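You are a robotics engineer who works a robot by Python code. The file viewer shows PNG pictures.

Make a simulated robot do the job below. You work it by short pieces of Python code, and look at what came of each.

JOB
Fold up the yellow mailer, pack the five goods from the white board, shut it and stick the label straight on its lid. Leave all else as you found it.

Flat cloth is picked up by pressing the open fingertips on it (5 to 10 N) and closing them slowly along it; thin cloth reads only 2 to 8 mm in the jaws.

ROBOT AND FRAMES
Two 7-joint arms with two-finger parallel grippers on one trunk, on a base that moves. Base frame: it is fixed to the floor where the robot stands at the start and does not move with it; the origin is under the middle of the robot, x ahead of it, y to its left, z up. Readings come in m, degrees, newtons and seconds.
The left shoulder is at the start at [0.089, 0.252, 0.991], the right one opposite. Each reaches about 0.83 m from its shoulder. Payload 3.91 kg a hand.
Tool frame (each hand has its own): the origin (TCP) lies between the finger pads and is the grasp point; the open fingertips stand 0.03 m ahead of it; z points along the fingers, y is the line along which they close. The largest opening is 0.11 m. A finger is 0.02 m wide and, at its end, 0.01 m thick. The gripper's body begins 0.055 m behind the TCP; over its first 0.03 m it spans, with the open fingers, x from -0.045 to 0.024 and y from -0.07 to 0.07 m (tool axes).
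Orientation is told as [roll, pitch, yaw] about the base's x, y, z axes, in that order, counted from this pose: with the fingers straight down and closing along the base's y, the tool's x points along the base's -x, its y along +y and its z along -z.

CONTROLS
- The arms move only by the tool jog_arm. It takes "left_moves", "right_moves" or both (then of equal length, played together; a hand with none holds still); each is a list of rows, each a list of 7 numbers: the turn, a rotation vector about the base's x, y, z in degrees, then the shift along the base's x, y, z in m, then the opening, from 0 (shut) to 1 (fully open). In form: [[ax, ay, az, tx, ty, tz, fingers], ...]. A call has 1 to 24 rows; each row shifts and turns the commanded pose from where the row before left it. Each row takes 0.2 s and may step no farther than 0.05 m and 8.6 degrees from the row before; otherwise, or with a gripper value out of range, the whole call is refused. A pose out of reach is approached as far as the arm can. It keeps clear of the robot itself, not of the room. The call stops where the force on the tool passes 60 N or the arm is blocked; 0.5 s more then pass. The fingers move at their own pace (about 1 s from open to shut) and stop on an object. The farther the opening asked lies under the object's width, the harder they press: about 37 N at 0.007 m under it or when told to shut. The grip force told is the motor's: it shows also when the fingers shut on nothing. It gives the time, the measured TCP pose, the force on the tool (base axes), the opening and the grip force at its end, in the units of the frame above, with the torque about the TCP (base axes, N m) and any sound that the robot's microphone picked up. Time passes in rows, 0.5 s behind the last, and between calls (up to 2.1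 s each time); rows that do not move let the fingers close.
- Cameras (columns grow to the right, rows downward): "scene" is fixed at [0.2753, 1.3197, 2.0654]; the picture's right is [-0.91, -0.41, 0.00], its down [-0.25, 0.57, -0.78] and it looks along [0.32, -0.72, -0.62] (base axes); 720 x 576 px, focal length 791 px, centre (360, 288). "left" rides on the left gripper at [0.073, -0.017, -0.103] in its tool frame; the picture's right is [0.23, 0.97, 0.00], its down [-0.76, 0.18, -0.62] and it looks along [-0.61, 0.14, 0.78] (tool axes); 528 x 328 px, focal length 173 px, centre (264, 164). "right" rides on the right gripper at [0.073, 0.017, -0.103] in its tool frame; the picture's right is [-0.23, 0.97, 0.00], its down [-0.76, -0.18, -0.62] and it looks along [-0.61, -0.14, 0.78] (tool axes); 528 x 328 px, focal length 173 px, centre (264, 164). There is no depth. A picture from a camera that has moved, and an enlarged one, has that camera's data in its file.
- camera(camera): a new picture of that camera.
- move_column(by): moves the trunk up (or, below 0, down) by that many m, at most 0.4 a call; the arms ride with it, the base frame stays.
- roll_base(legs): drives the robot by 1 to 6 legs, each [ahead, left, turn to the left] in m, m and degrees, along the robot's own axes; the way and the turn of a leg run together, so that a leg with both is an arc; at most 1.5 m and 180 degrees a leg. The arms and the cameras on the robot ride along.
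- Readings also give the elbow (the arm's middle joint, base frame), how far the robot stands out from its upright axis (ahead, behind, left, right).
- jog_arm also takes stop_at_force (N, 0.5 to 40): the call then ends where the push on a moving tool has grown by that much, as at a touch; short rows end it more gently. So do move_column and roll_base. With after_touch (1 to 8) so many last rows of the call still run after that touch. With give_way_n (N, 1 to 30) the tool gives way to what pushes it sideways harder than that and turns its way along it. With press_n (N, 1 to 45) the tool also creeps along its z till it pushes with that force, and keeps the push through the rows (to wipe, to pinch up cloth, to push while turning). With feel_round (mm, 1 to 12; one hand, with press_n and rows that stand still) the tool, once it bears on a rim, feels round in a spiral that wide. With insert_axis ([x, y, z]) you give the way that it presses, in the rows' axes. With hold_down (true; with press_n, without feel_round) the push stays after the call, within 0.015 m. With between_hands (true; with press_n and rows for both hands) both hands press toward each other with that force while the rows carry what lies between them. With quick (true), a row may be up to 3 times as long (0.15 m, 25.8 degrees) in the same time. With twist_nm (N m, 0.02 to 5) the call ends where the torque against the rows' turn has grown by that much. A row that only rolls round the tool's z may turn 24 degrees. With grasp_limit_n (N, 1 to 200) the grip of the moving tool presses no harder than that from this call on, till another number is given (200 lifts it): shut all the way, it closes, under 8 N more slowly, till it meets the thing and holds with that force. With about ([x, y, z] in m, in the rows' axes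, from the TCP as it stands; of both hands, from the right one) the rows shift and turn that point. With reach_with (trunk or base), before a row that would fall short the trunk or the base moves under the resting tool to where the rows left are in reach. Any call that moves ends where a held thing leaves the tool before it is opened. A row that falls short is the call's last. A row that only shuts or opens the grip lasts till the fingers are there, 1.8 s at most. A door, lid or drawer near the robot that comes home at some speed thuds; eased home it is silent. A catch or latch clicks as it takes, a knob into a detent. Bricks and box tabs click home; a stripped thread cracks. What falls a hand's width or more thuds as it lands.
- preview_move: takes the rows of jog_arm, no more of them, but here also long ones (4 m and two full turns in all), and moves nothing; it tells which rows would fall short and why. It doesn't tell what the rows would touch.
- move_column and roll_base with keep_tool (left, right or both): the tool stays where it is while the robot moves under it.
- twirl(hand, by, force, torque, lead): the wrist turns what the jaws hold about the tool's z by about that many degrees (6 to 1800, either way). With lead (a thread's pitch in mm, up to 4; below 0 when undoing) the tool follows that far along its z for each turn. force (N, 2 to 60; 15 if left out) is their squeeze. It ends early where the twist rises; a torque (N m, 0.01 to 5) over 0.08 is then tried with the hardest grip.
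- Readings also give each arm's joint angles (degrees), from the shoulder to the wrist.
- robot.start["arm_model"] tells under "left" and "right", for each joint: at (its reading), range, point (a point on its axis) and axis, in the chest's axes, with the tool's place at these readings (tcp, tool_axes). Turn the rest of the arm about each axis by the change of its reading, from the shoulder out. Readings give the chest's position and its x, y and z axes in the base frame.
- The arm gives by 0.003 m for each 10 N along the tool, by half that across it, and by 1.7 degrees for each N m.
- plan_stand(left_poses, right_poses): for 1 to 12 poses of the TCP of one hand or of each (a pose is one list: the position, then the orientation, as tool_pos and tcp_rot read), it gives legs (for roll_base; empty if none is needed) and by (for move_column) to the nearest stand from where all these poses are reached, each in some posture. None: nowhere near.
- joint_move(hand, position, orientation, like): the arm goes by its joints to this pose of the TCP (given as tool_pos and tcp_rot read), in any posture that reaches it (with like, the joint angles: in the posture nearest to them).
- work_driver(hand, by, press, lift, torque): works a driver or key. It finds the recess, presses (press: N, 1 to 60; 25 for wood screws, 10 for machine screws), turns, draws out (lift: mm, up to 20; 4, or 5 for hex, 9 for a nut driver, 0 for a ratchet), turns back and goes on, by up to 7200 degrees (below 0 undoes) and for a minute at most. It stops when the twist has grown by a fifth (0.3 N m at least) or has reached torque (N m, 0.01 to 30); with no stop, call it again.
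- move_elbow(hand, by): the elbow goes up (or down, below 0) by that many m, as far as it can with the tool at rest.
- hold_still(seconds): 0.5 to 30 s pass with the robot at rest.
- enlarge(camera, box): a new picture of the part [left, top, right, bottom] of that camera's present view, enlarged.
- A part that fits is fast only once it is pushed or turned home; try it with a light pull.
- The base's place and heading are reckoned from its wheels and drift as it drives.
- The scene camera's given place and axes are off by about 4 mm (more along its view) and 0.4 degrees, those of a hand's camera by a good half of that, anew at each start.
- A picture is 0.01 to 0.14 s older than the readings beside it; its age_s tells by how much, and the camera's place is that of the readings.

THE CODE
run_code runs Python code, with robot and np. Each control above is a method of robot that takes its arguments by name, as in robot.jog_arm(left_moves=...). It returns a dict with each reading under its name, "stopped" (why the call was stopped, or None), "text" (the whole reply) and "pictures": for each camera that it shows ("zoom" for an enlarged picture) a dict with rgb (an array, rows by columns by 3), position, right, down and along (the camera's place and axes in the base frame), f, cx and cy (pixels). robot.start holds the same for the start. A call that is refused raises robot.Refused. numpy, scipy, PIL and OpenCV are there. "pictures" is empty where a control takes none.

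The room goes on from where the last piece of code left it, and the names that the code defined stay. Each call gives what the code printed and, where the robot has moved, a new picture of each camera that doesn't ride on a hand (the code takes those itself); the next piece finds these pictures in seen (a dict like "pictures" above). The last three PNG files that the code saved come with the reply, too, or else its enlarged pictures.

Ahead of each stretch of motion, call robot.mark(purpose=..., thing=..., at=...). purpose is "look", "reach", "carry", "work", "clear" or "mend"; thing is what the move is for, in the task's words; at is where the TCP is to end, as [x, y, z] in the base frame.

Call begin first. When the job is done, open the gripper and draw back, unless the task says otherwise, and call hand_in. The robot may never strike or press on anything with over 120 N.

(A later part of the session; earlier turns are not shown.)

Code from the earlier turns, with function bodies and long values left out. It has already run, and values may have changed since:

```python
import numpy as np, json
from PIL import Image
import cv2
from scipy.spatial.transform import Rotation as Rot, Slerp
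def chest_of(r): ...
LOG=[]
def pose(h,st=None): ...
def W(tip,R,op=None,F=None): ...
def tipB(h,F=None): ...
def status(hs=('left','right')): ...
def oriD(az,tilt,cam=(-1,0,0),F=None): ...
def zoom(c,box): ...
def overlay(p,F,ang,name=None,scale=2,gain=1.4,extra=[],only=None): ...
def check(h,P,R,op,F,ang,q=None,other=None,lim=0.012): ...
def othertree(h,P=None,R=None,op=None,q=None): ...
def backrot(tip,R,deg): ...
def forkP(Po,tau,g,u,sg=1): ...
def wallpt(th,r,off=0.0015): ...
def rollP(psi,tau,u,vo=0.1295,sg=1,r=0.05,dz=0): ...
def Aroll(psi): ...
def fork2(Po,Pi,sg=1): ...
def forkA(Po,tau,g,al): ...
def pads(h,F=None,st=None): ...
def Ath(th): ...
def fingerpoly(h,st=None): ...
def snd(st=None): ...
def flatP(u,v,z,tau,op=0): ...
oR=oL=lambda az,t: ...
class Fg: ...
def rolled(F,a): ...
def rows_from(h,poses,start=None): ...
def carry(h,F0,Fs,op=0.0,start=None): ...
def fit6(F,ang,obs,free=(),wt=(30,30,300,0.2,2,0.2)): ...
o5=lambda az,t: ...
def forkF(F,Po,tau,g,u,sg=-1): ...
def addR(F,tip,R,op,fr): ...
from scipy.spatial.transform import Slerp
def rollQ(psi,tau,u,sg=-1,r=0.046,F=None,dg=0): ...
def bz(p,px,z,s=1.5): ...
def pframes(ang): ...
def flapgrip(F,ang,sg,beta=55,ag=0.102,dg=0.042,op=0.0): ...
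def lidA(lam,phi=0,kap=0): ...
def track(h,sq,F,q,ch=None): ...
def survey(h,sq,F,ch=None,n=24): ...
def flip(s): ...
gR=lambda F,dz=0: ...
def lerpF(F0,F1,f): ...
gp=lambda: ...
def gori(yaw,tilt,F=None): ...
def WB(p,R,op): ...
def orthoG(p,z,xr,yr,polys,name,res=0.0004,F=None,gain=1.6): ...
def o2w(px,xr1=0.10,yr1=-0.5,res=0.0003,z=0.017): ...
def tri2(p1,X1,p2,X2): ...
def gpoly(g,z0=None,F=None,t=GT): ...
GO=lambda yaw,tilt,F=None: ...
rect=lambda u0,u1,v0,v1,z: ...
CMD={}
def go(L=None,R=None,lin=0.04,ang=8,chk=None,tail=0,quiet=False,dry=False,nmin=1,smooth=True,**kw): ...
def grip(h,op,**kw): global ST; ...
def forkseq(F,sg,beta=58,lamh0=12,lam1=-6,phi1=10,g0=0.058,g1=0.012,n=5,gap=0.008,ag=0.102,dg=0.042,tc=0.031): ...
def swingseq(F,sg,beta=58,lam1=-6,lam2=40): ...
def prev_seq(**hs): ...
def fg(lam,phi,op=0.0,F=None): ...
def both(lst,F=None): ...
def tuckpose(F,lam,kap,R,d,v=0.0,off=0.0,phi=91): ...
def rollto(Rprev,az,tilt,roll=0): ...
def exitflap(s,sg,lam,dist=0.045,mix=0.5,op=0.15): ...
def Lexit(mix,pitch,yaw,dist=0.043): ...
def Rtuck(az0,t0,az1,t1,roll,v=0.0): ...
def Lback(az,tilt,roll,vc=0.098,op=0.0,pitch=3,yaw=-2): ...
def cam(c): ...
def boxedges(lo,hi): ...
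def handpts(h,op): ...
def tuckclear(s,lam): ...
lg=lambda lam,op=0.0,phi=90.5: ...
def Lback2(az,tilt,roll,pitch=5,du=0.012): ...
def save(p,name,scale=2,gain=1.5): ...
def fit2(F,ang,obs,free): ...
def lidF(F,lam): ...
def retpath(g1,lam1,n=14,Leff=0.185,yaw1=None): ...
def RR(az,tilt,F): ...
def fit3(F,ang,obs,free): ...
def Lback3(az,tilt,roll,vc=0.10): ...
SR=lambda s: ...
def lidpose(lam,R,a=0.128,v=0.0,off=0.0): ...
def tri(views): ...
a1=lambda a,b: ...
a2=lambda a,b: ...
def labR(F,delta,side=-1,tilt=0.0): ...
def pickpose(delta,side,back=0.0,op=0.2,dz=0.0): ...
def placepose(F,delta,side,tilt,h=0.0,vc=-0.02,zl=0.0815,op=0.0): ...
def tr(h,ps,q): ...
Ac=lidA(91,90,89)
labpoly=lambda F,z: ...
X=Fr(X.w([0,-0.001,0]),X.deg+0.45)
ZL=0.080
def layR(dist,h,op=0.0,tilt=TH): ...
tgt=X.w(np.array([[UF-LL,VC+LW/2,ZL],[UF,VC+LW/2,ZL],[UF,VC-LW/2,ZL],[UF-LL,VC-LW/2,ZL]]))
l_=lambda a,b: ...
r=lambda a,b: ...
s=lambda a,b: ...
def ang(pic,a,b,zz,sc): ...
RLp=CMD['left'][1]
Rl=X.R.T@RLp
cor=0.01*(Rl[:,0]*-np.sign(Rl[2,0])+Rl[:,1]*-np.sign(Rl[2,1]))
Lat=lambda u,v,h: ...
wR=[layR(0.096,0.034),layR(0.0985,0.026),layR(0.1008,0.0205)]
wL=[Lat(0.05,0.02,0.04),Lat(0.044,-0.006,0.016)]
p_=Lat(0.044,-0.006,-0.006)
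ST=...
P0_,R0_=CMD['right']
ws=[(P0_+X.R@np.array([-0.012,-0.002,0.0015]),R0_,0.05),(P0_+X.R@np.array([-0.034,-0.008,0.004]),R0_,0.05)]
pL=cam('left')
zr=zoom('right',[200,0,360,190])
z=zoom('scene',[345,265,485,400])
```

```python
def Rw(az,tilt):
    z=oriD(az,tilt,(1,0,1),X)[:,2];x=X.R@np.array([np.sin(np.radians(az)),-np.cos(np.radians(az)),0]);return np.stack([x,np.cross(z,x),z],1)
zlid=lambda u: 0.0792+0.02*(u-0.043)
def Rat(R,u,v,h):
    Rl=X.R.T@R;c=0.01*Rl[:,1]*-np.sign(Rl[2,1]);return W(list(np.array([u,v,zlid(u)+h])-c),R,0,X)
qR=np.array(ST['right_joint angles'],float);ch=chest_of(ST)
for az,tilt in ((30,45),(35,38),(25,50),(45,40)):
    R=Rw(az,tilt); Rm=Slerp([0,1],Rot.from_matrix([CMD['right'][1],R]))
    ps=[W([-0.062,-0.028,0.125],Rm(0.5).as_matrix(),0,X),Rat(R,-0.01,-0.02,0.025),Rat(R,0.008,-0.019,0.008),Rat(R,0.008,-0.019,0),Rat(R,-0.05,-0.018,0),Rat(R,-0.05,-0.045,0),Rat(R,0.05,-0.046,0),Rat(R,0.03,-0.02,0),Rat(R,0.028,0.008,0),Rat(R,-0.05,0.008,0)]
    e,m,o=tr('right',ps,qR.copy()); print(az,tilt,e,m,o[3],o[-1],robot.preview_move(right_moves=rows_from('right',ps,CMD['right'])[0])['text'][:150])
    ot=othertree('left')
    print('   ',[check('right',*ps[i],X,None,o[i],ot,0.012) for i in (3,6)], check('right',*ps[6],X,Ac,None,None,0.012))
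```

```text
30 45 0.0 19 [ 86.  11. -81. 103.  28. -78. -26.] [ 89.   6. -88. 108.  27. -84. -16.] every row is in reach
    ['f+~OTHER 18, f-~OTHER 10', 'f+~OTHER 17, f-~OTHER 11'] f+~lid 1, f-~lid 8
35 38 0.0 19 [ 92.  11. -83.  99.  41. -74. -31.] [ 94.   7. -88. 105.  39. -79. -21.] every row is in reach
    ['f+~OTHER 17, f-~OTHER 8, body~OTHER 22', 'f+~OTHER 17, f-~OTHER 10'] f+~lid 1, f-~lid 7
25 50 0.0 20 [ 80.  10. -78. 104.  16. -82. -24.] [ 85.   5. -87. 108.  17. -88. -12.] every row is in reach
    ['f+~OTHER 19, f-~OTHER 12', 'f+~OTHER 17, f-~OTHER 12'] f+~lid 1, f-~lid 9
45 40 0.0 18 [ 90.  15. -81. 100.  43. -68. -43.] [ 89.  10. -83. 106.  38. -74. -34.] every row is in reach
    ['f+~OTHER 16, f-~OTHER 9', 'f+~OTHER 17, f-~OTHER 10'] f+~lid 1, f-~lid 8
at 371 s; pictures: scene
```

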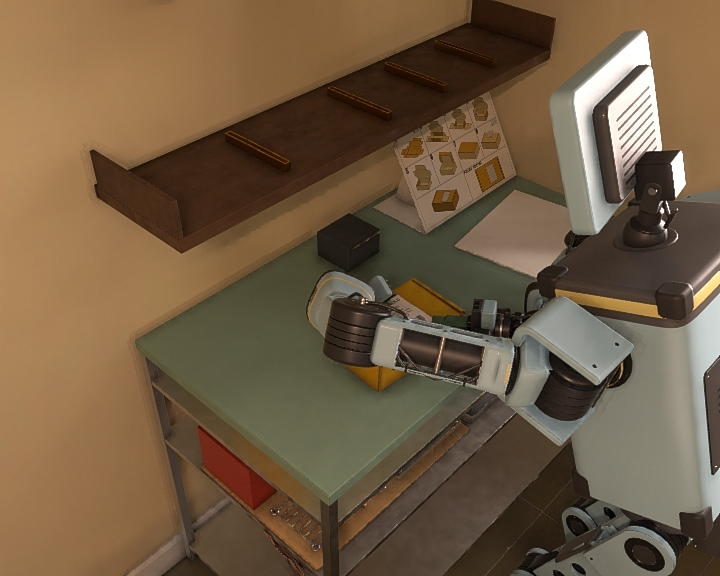

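```python
RW=Rw(25,50); Rm=Slerp([0,1],Rot.from_matrix([CMD['right'][1],RW]))
robot.mark(purpose='reach',thing='label',at=[float(v) for v in Rat(RW,0.008,-0.019,0)[0]])
go(R=[W([-0.062,-0.028,0.125],Rm(0.5).as_matrix(),0,X),Rat(RW,-0.01,-0.02,0.024),Rat(RW,0.008,-0.019,0.005)],lin=0.02,quiet=True,grasp_limit_n=200)
def stroke(h,pts,N,lead=0,step=0.009,tail=0,**kw):
    "pts: offsets along the lid in box axes, one after another"
    global ST
    rows=[[0,0,0,0,0,0,0.0]]*lead
    for du,dv in pts:
        n=max(1,int(np.ceil(np.hypot(du,dv)/step)));d=X.R@np.array([du,dv,0.02*du])/n;rows+=[[0,0,0]+[float(v) for v in d]+[0.0]]*n
    rows+=[[0,0,0,0,0,0,0.0]]*tail; assert len(rows)<=24,len(rows)
    ST=robot.jog_arm(**{h+'_moves':rows},press_n=N,insert_axis=[0,0,-1],**kw);LOG.append(ST);CMD.pop(h,None);status()
Rl=X.R.T@RW; cR=0.01*Rl[:,1]*-np.sign(Rl[2,1]); print(tipB('right',X)+cR)
robot.mark(purpose='work',thing='label',at=[float(v) for v in Rat(RW,-0.05,-0.018,0)[0]])
stroke('right',[(-0.057,0.001)],6,lead=6,step=0.007,hold_down=True)
print(tipB('right',X)+cR,tipB('left',X)+cor)
pL=cam('left'); overlay(pL,X,Ac,'l.png',scale=2,gain=1.2,only=['lid'],extra=[tgt])
pR=cam('right'); overlay(pR,X,Ac,'r.png',scale=2,gain=1.4,only=['lid'],extra=[tgt])
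```

```text
every row is in reach
[ 0.0071 -0.0188  0.0851]
left tip [-0.0255 -0.1443  0.0895] az -80 tilt 52.3 F [-2.7 -0.4  7.5] M [-0.14  0.03 -0.03] w 0.0001 gf 28.5 q [-59. 144.  52.  88. -13.  28. 150.] elb [-0.26  0.2   0.37]
right tip [-0.1125 -0.1377  0.0868] az 19 tilt 50.5 F [ 3.7 -0.7  4.1] M [ 0.02 -0.15 -0.03] w 0.0 gf 28.2 q [ 85.   9. -88. 113.  17. -88. -12.] elb [-0.24 -0.5   0.2 ]
t 376.7 stopped None ["right joints allow a turn about the tool's z of: [150.0, -180.0]"]
[-0.0451 -0.0183  0.0792] [ 0.0433 -0.0068  0.0786]
at 377 s; pictures: scene, l.png, r.png
```

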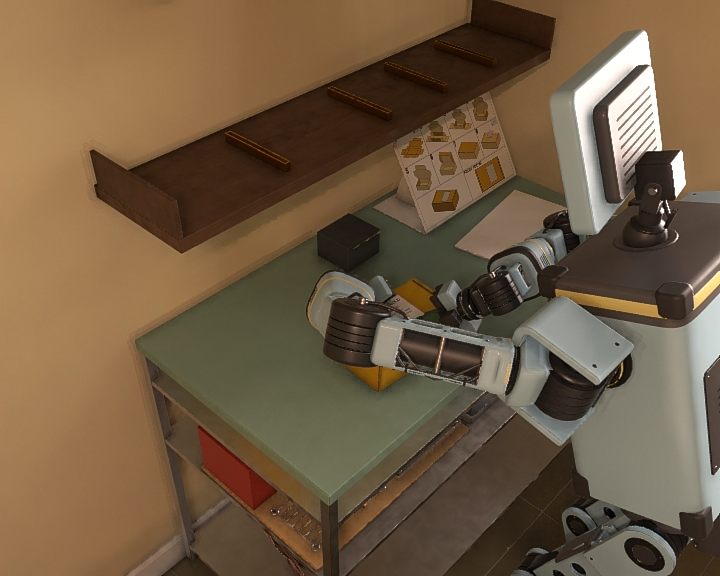

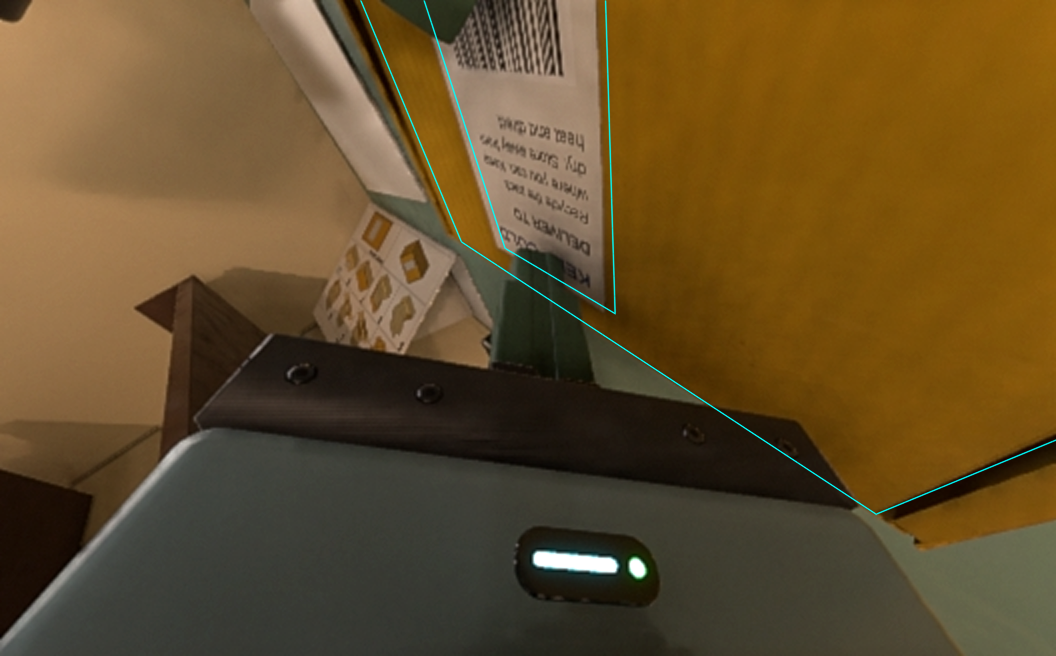

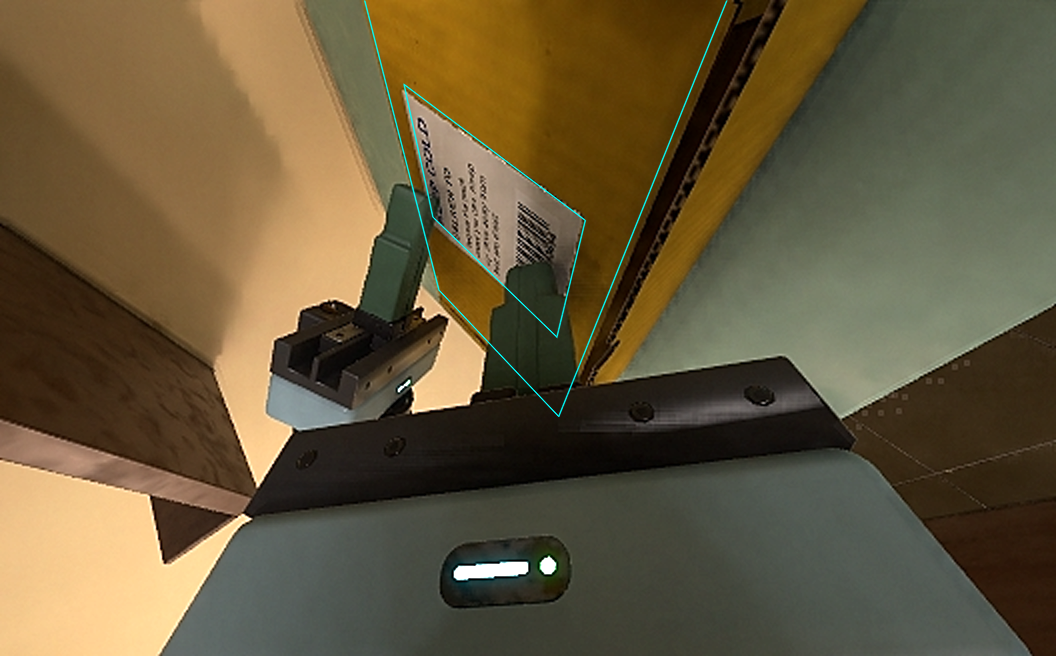

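```python
robot.mark(purpose='work',thing='label',at=[float(v) for v in Rat(RW,0.048,-0.045,0)[0]])
stroke('right',[(0.0,-0.027),(0.098,0.0)],7,step=0.007,hold_down=True)
print(tipB('right',X)+cR,tipB('left',X)+cor)
pL=cam('left'); overlay(pL,X,Ac,'l.png',scale=2,gain=1.2,only=['lid'],extra=[tgt])
pR=cam('right'); overlay(pR,X,Ac,'r.png',scale=2,gain=1.4,only=['lid'],extra=[tgt])
```

```text
left tip [-0.0225 -0.1443  0.0905] az -79 tilt 52.3 F [ 5.8 -0.2  8.2] M [-0.15 -0.13  0.04] w 0.0001 gf 28.8 q [-59. 144.  53.  88. -13.  28. 150.] elb [-0.26  0.2   0.37]
right tip [-0.0239 -0.1702  0.088 ] az 20 tilt 49.8 F [-7.5  0.8  6.4] M [ 0.    0.11 -0.01] w 0.0 gf 28.7 q [ 87.  15. -83. 101.  23. -74. -21.] elb [-0.24 -0.53  0.21]
t 380.7 stopped None ["right joints allow a turn about the tool's z of: [170.0, -210.0]"]
[ 0.046  -0.0427  0.0804] [ 0.0464 -0.0064  0.0795]
at 381 s; pictures: scene, l.png, r.png
```

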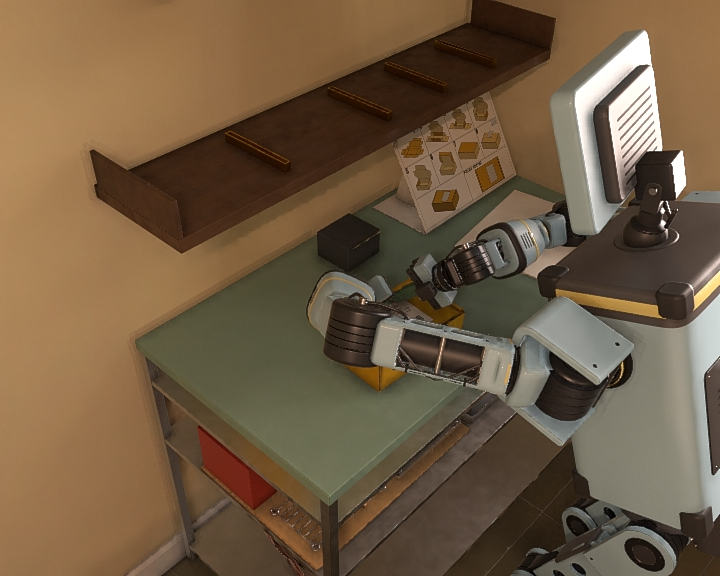

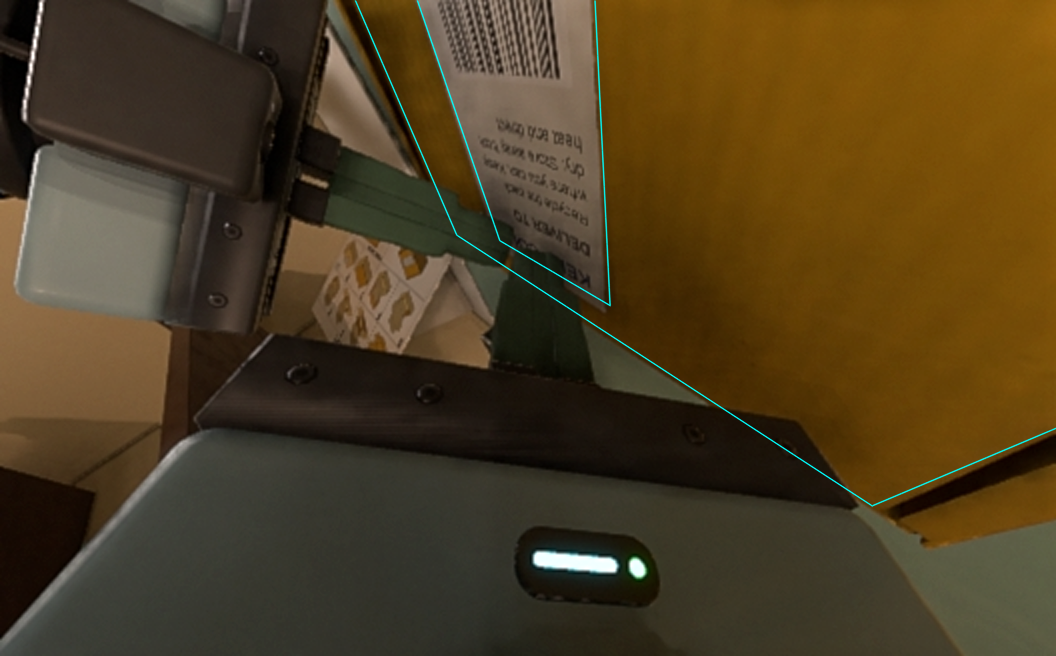

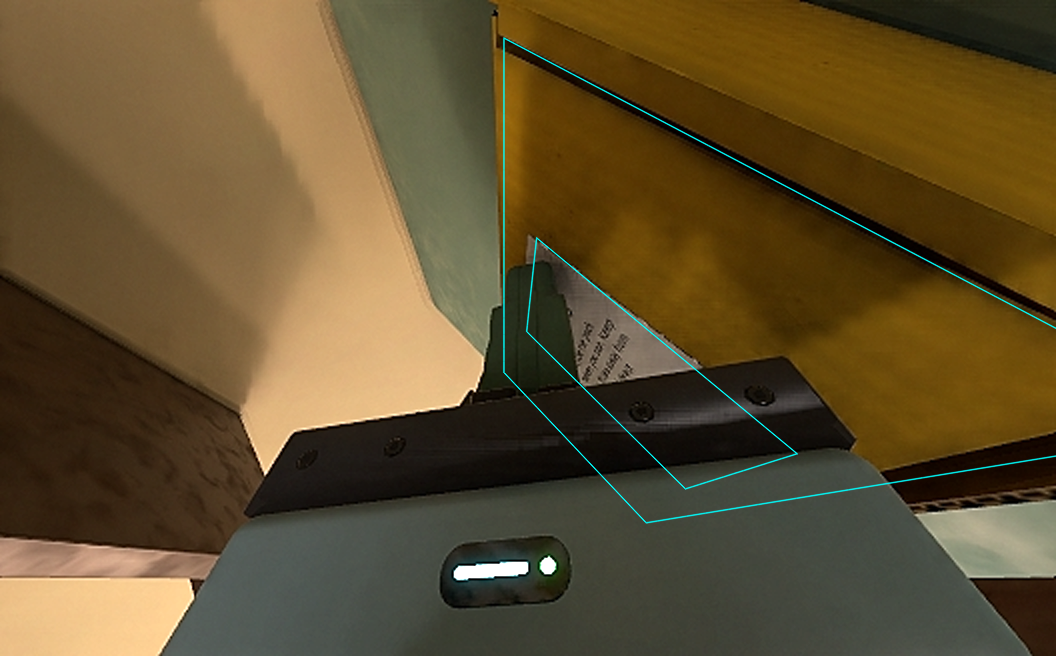

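```python
robot.mark(purpose='work',thing='label',at=[float(v) for v in Lat(0.046,0.065,0)[0]])
stroke('left',[(0.002,0.072)],5,step=0.008)
ST=robot.jog_arm(left_moves=[[0,0,0,0,0,0,0.0]]*3,press_n=11,hold_down=True,insert_axis=[0,0,-1]); LOG.append(ST)
print(tipB('right',X)+cR,tipB('left',X)+cor,(X.R.T@ST['left_contact_force']).round(1),(X.R.T@ST['right_contact_force']).round(1))
pL=cam('left'); overlay(pL,X,Ac,'l.png',scale=2,gain=1.2,only=['lid'],extra=[tgt])
pR=cam('right'); overlay(pR,X,Ac,'r.png',scale=2,gain=1.4,only=['lid'],extra=[tgt])
```

```text
left tip [-0.0174 -0.0741  0.0905] az -80 tilt 52.3 F [-1.2 -3.5  3.9] M [-0.17  0.01 -0.01] w 0.0001 gf 29.0 q [-59. 138.  52.  85. -12.  37. 145.] elb [-0.28  0.24  0.37]
right tip [-0.021  -0.1708  0.0872] az 20 tilt 50.2 F [-2.6  0.9  7. ] M [ 0.08 -0.01  0.04] w 0.0 gf 28.8 q [ 87.  15. -83. 101.  23. -73. -21.] elb [-0.24 -0.53  0.21]
t 383.2 stopped None ["left joints allow a turn about the tool's z of: [320.0, -50.0]"]
[ 0.0491 -0.0432  0.0796] [0.0438 0.0636 0.0776] [-0.3 -2.9  8.9] [-2.7  0.9  6.1]
at 384 s; pictures: scene, l.png, r.png
```

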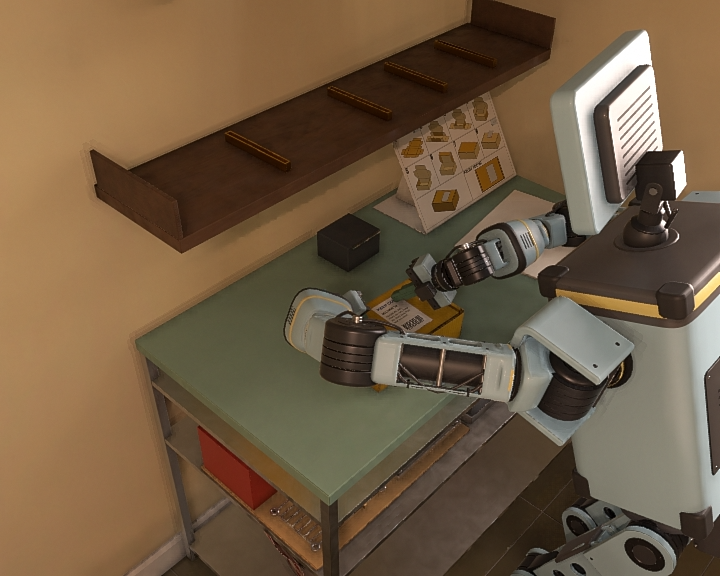

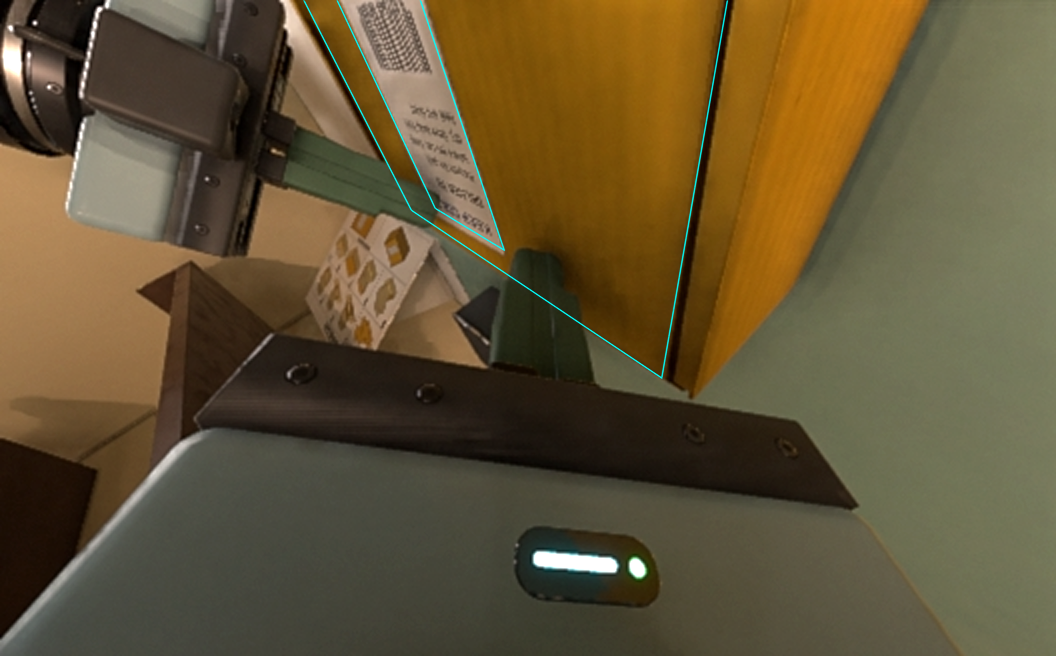

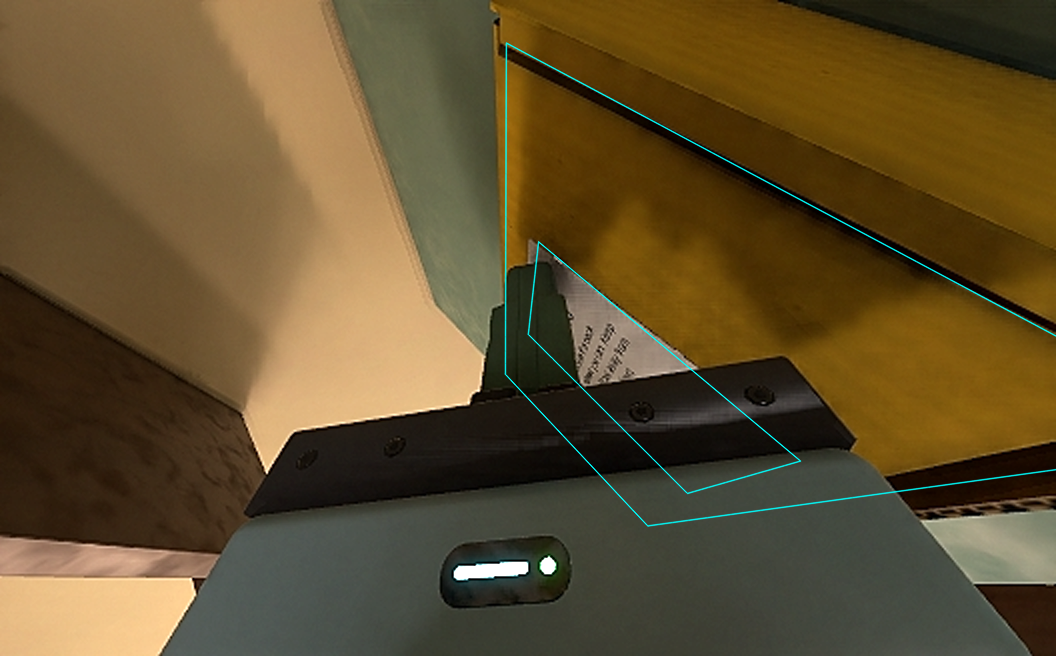

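```python
robot.mark(purpose='work',thing='label',at=[float(v) for v in Rat(RW,-0.047,0.008,0)[0]])
stroke('right',[(0.007,0.012),(0.0,0.039),(-0.106,0.0)],6,step=0.0075)
print(tipB('right',X)+cR,tipB('left',X)+cor)
pL=cam('left'); overlay(pL,X,Ac,'l.png',scale=2,gain=1.2,only=['lid'],extra=[tgt])
pR=cam('right'); overlay(pR,X,Ac,'r.png',scale=2,gain=1.4,only=['lid'],extra=[tgt])
z=zoom('scene',[345,265,485,400]); save(z,'z.png',1.4)
```

```text
left tip [-0.0168 -0.069   0.0884] az -80 tilt 52.1 F [-1.8  2.9 11.5] M [-0.11  0.02  0.  ] w 0.0001 gf 28.2 q [-59. 137.  51.  85. -12.  37. 144.] elb [-0.28  0.24  0.37]
right tip [-0.1117 -0.1107  0.0861] az 19 tilt 50.6 F [ 4.3 -1.7  5.1] M [ 0.02 -0.21 -0.04] w 0.0 gf 29.5 q [ 84.   5. -86. 108.  15. -88. -13.] elb [-0.25 -0.47  0.19]
t 389.0 stopped None ["right joints allow a turn about the tool's z of: [130.0, -170.0]"]
[-0.0468  0.0087  0.0784] [0.0453 0.0691 0.0774]
at 389 s; pictures: scene, l.png, r.png, z.png
```

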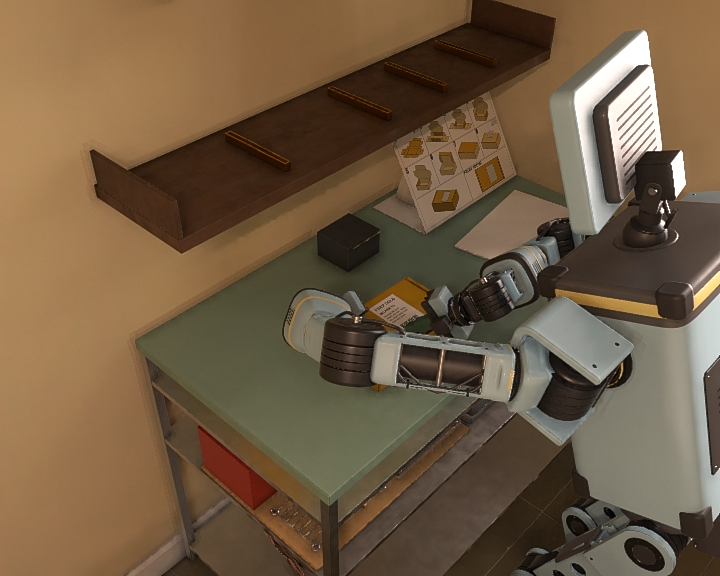

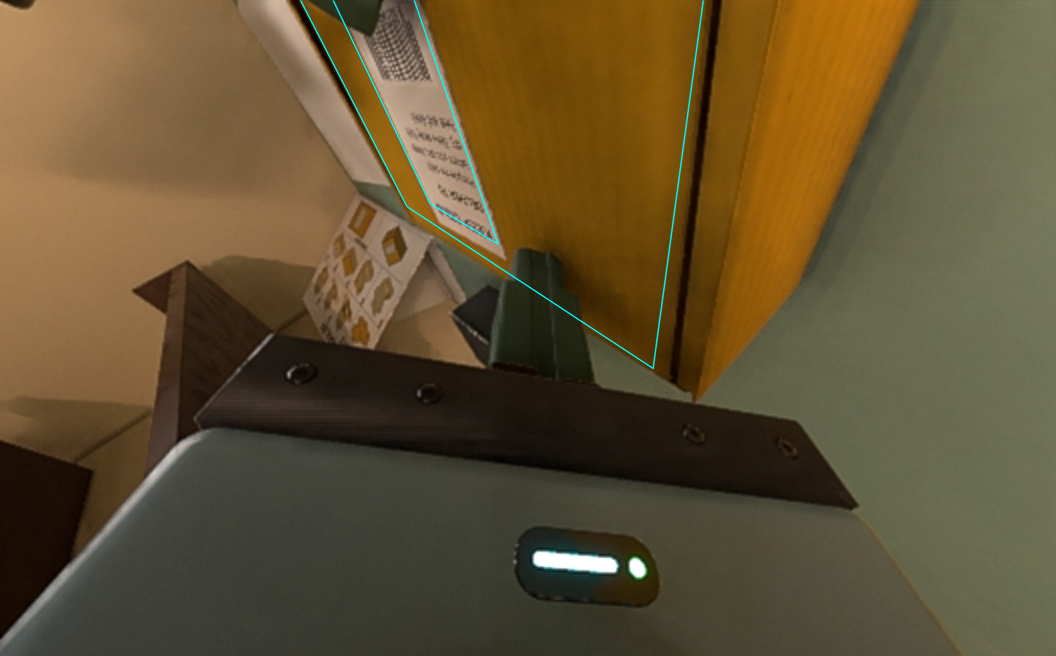

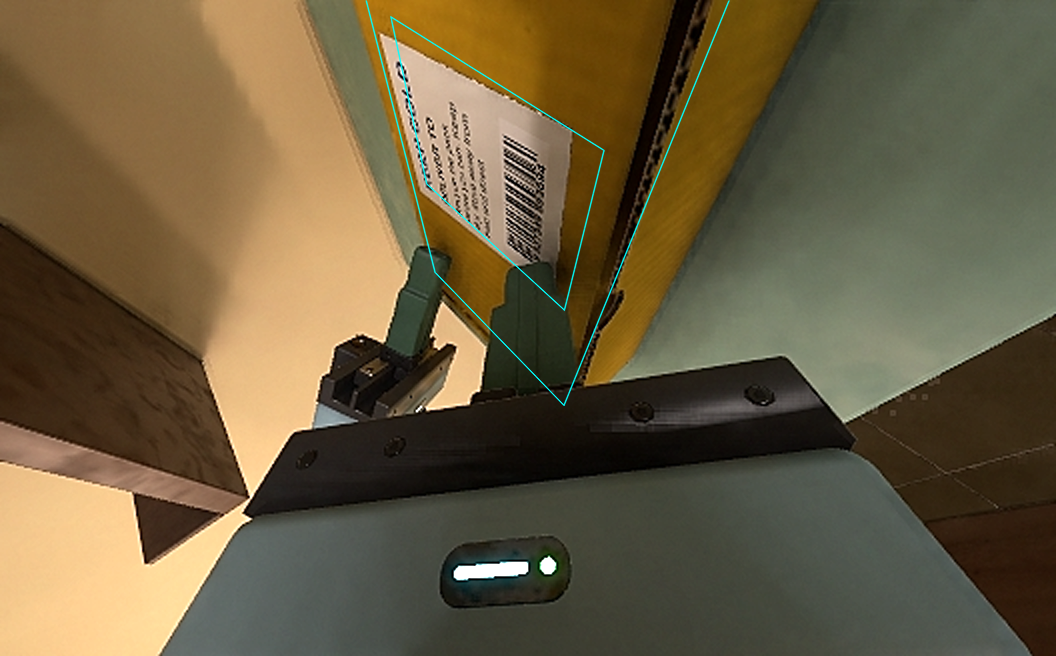

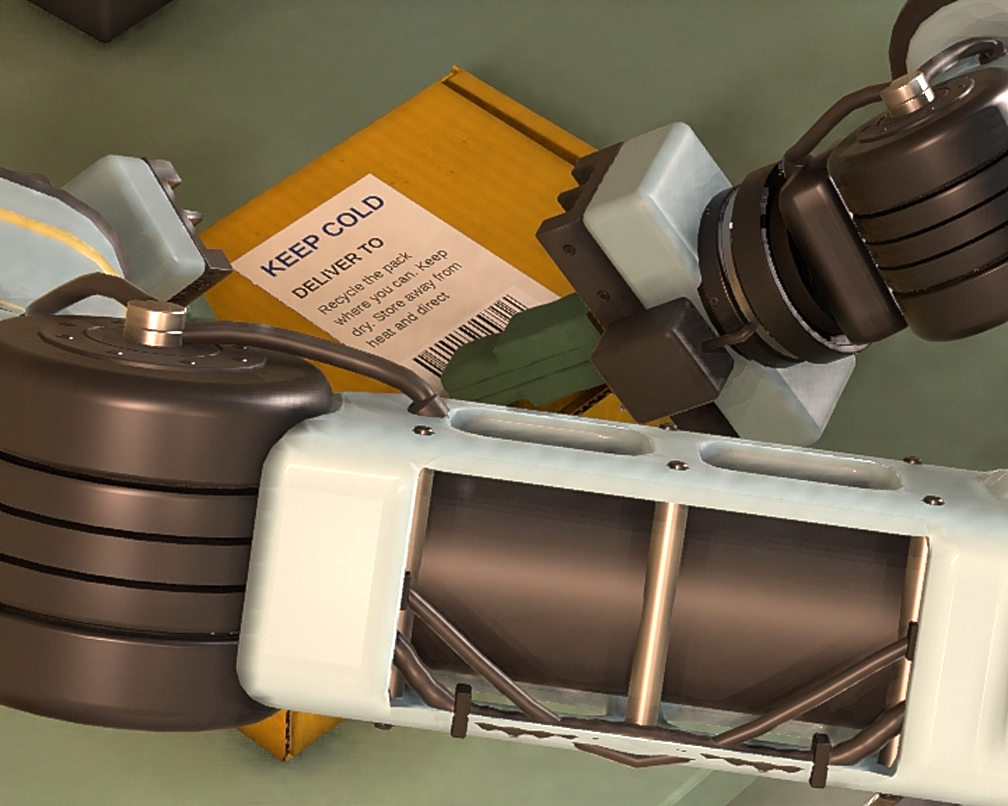

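```python
tR=tipB('right',X); tL=tipB('left',X); RRc=pose('right')[1]; RLc=pose('left')[1]
wR=[W([tR[0],tR[1],tR[2]+0.025],RRc,0,X),W([-0.07,-0.05,0.16],RRc,0.3,X),W([-0.11,-0.17,0.21],Rw(30,48),0.7,X)]
wL=[W([tL[0],tL[1],tL[2]+0.025],RLc,0,X),W([0.025,0.12,0.16],RLc,0.3,X),W([-0.03,0.24,0.21],RLc,0.7,X)]
pl=go(L=wL,R=wR,lin=0.025,chk=Ac,dry=True)
robot.mark(purpose='clear',thing='yellow mailer',at=[float(v) for v in wR[-1][0]])
go(L=wL,R=wR,lin=0.025)
pL=cam('left'); save(pL,'l.png',2,1.2); pR=cam('right'); save(pR,'r.png',2,1.4)
z=zoom('scene',[305,245,505,405]); save(z,'z.png',1.5,1.4)
```

```text
right hand would fall short: row 9, 10 (row 9: joint 4 at its end (1 is at the shoulder); short by 0.005 m and 0.0 degrees; the last pose is in reach with the trunk moved by 0.05 m; with reach_with the robot looks for a place from which the rows are in reach)
NOT RUN
right hand would fall short: row 9, 10 (row 9: joint 4 at its end (1 is at the shoulder); short by 0.005 m and 0.0 degrees; the last pose is in reach with the trunk moved by 0.05 m; with reach_with the robot looks for a place from which the rows are in reach)
NOT RUN
at 389 s; pictures: scene, l.png, r.png, z.png
```

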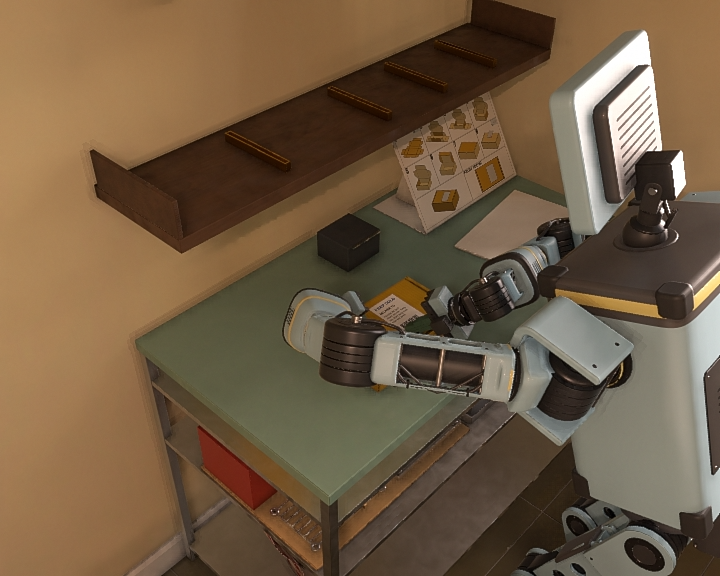

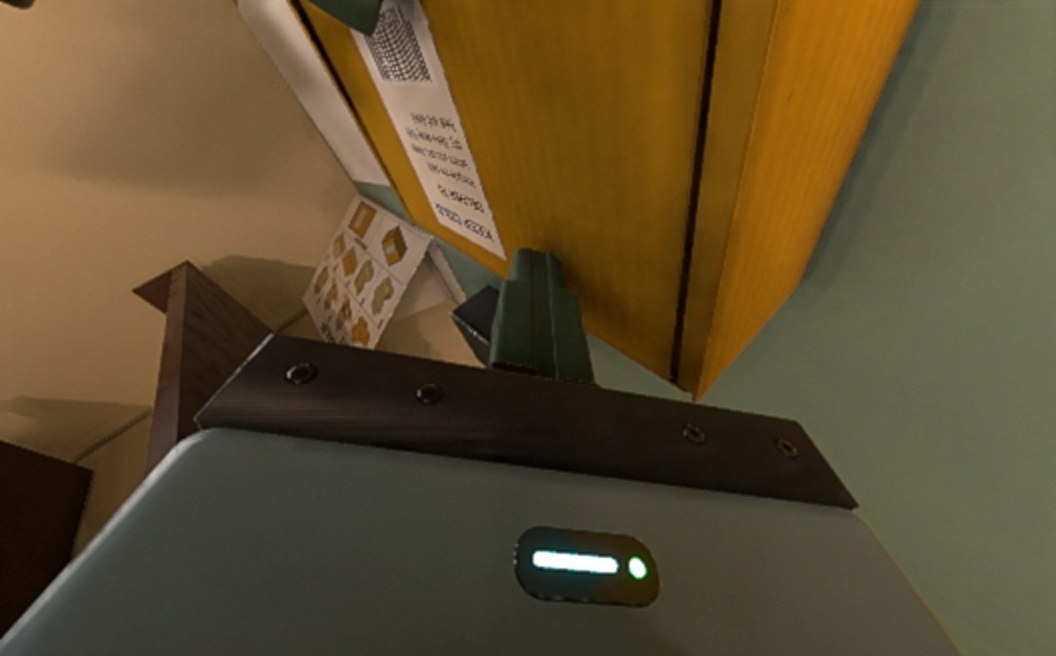

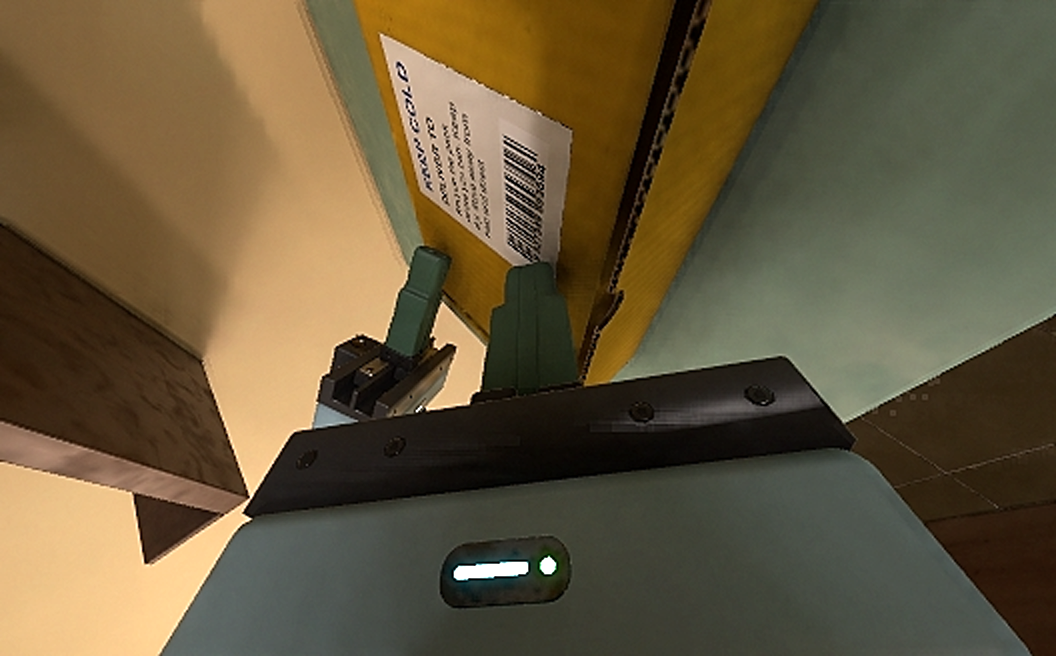

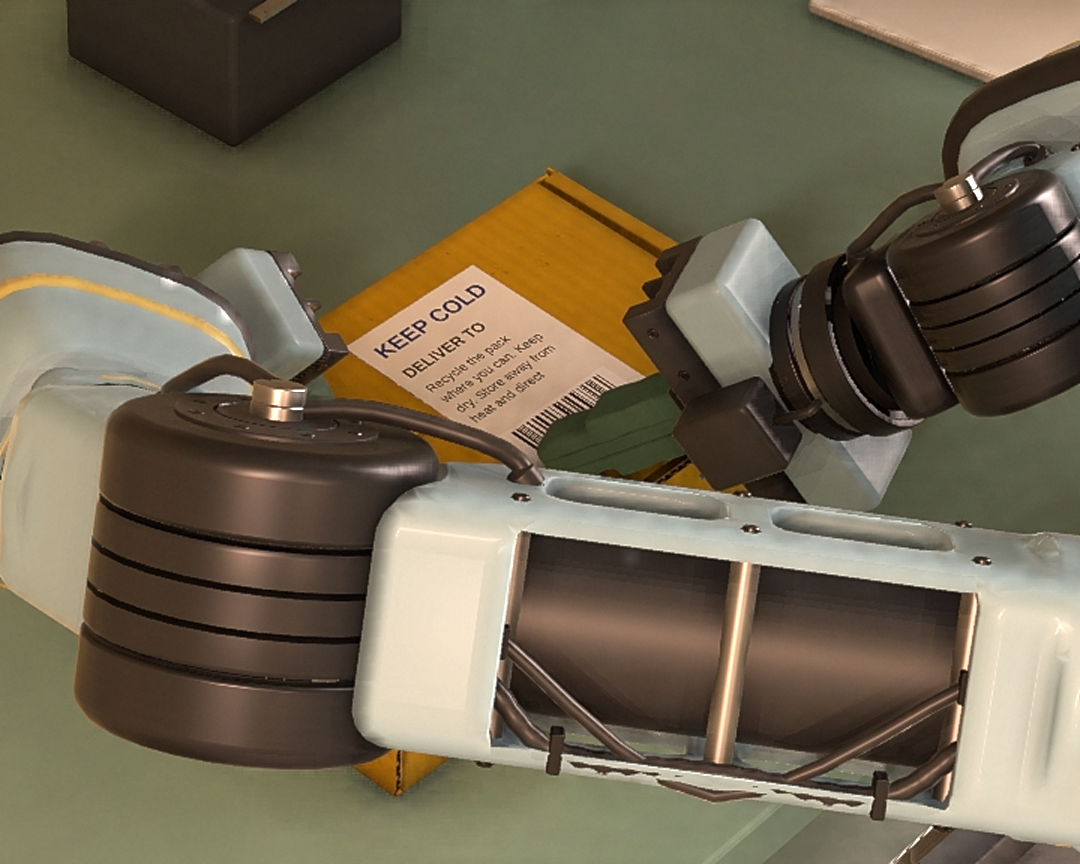

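```python
wR=[W([tR[0],tR[1],tR[2]+0.025],RRc,0,X),W([-0.045,-0.05,0.16],RRc,0.3,X),W([-0.04,-0.19,0.21],Rw(35,45),0.7,X)]
robot.mark(purpose='clear',thing='yellow mailer',at=[float(v) for v in wR[-1][0]])
go(L=wL,R=wR,lin=0.025,chk=Ac)
pL=cam('left'); save(pL,'l.png',2,1.2); pR=cam('right'); save(pR,'r.png',2,1.4)
z=zoom('scene',[305,245,505,405]); save(z,'z.png',1.5,1.4)
```

```text
every row is in reach
left tip [-0.0821  0.1164  0.2072] az -80 tilt 51.7 F [-0.1 -0.4  0.6] M [ 0.01 -0.03 -0.03] w 0.0766 gf 0.1 q [-32. 113.  40.  89. -22.  63. 149.] elb [-0.41  0.33  0.41]
right tip [-0.1321 -0.3117  0.2116] az 31 tilt 44.4 F [-0.1  0.8 -0.5] M [ 0.02 -0.   -0.01] w 0.0772 gf 0.1 q [ 91.  42. -62. 136.  53. -85. -35.] elb [-0.29 -0.68  0.26]
t 391.7 stopped None ["left joints allow a turn about the tool's z of: [330.0, -60.0]", "right joints allow a turn about the tool's z of: [240.0, -150.0]"]
at 392 s; pictures: scene, l.png, r.png, z.png
```

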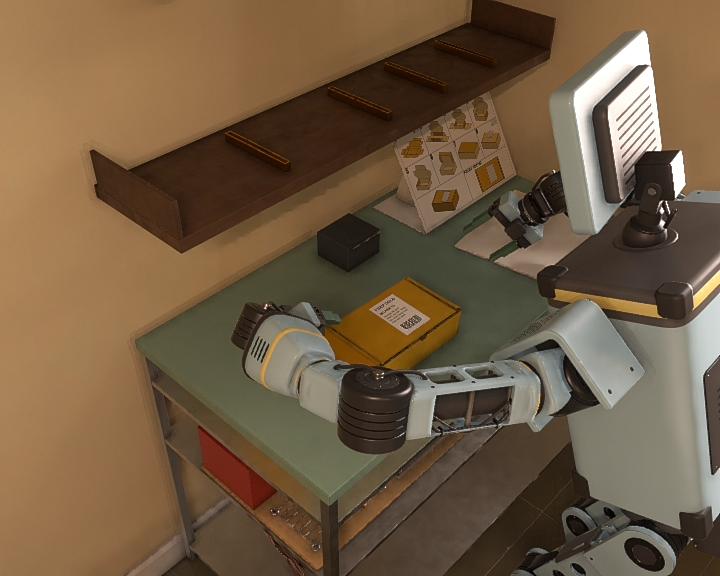

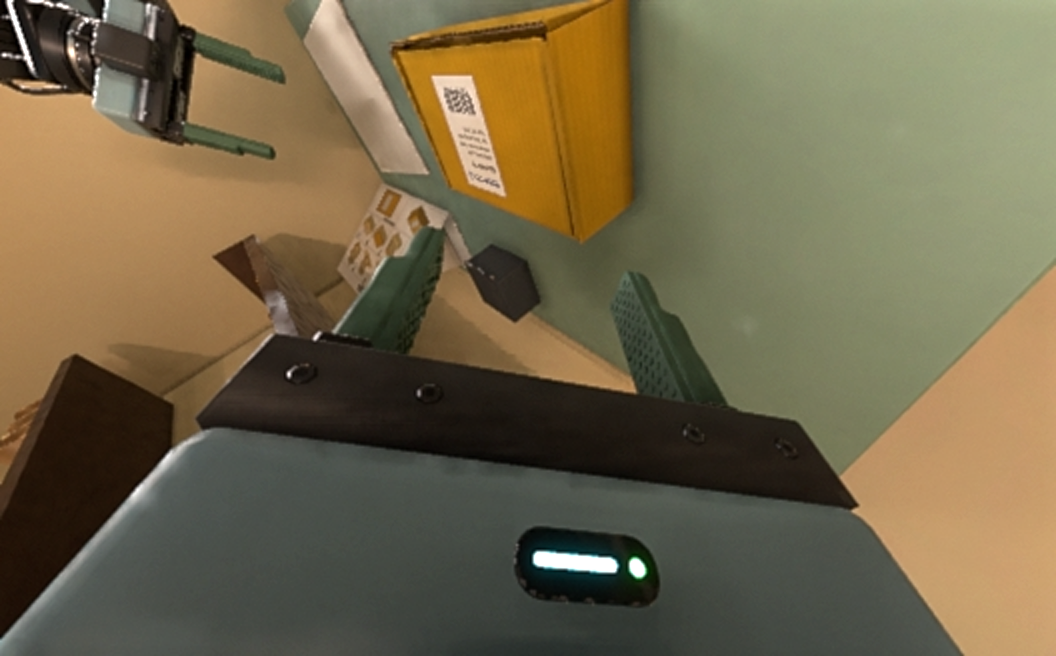

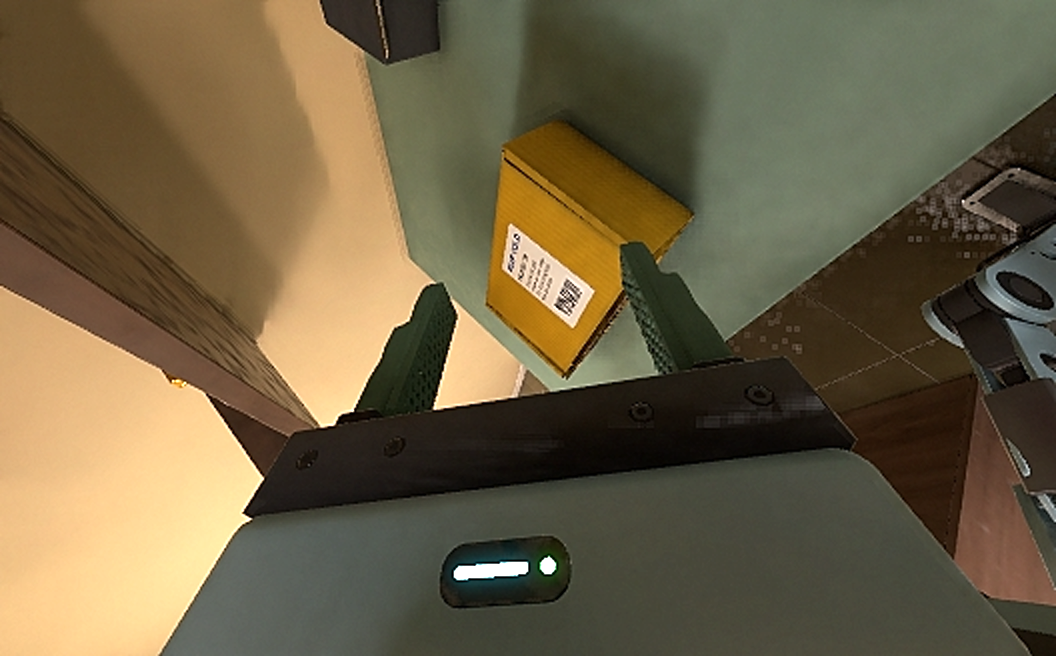

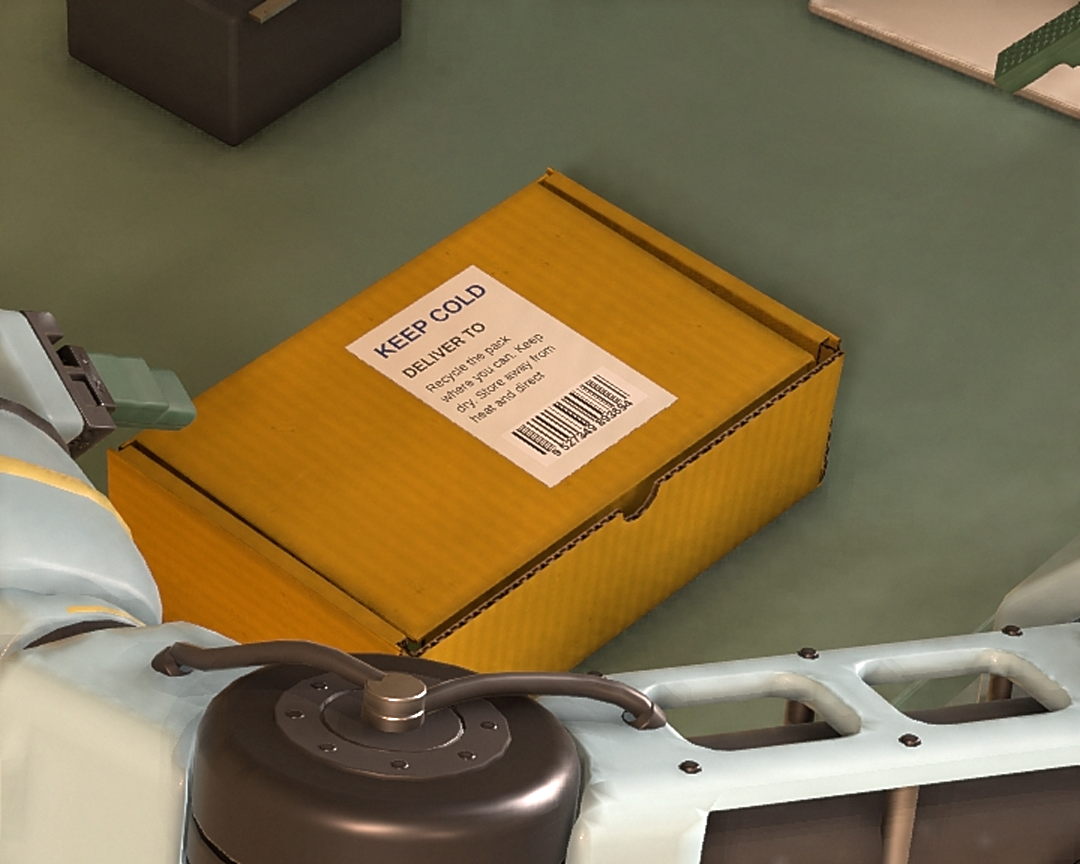

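```python
print('label far ',ang(z,(473,265),(346,348),0.080,1.5)); print('lid back  ',ang(z,(539,182),(200,395),0.080,1.5))
print('label near',ang(z,(677,399),(550,487),0.078,1.5)); print('lid front ',ang(z,(812,359),(418,641),0.077,1.5))
print('label right',ang(z,(677,399),(473,265),0.079,1.5)); print('lid right ',ang(z,(812,359),(539,182),0.079,1.5))
ST=robot.hold_still(seconds=3); z2=zoom('scene',[305,245,505,405])
d=np.abs(cv2.GaussianBlur(z2['rgb'].astype(np.float32),(0,0),1.5)-cv2.GaussianBlur(z['rgb'].astype(np.float32),(0,0),1.5)).max(2); print('change over 3 s on the box',d[110:430,130:570].max().round(1))
zl=zoom('left',[185,0,330,130]); save(zl,'l.png',2,1.3)
orthoG(z2,0.079,(-0.11,0.12),(-0.15,0.16),[],'o.png',res=0.0003,F=X,gain=1.5)
s0=robot.start['pictures']['scene']['rgb']; s1=robot.camera(camera='scene')['pictures']['scene']['rgb']
Image.fromarray(np.clip(cv2.resize(np.hstack([s0[60:330,290:600],s1[60:330,290:600]]),None,fx=2,fy=2,interpolation=cv2.INTER_CUBIC)*1.3,0,255).astype(np.uint8)).save('cmp.png')
```

```text
label far  (93.41, array([ 0.0718, -0.0509]), array([0.0673, 0.0247]))
lid back   (92.65, array([ 0.0939, -0.1108]), array([0.0847, 0.0883]))
label near (92.91, array([-0.0432, -0.0553]), array([-0.0471,  0.0199]))
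lid front  (93.35, array([-0.0616, -0.1151]), array([-0.0752,  0.1169]))
label right (1.27, array([-0.044 , -0.0544]), array([ 0.0727, -0.0518]))
lid right  (0.56, array([-0.0631, -0.1133]), array([ 0.0948, -0.1117]))
change over 3 s on the box 25.5
at 395 s; pictures: scene, l.png, o.png, cmp.png
```

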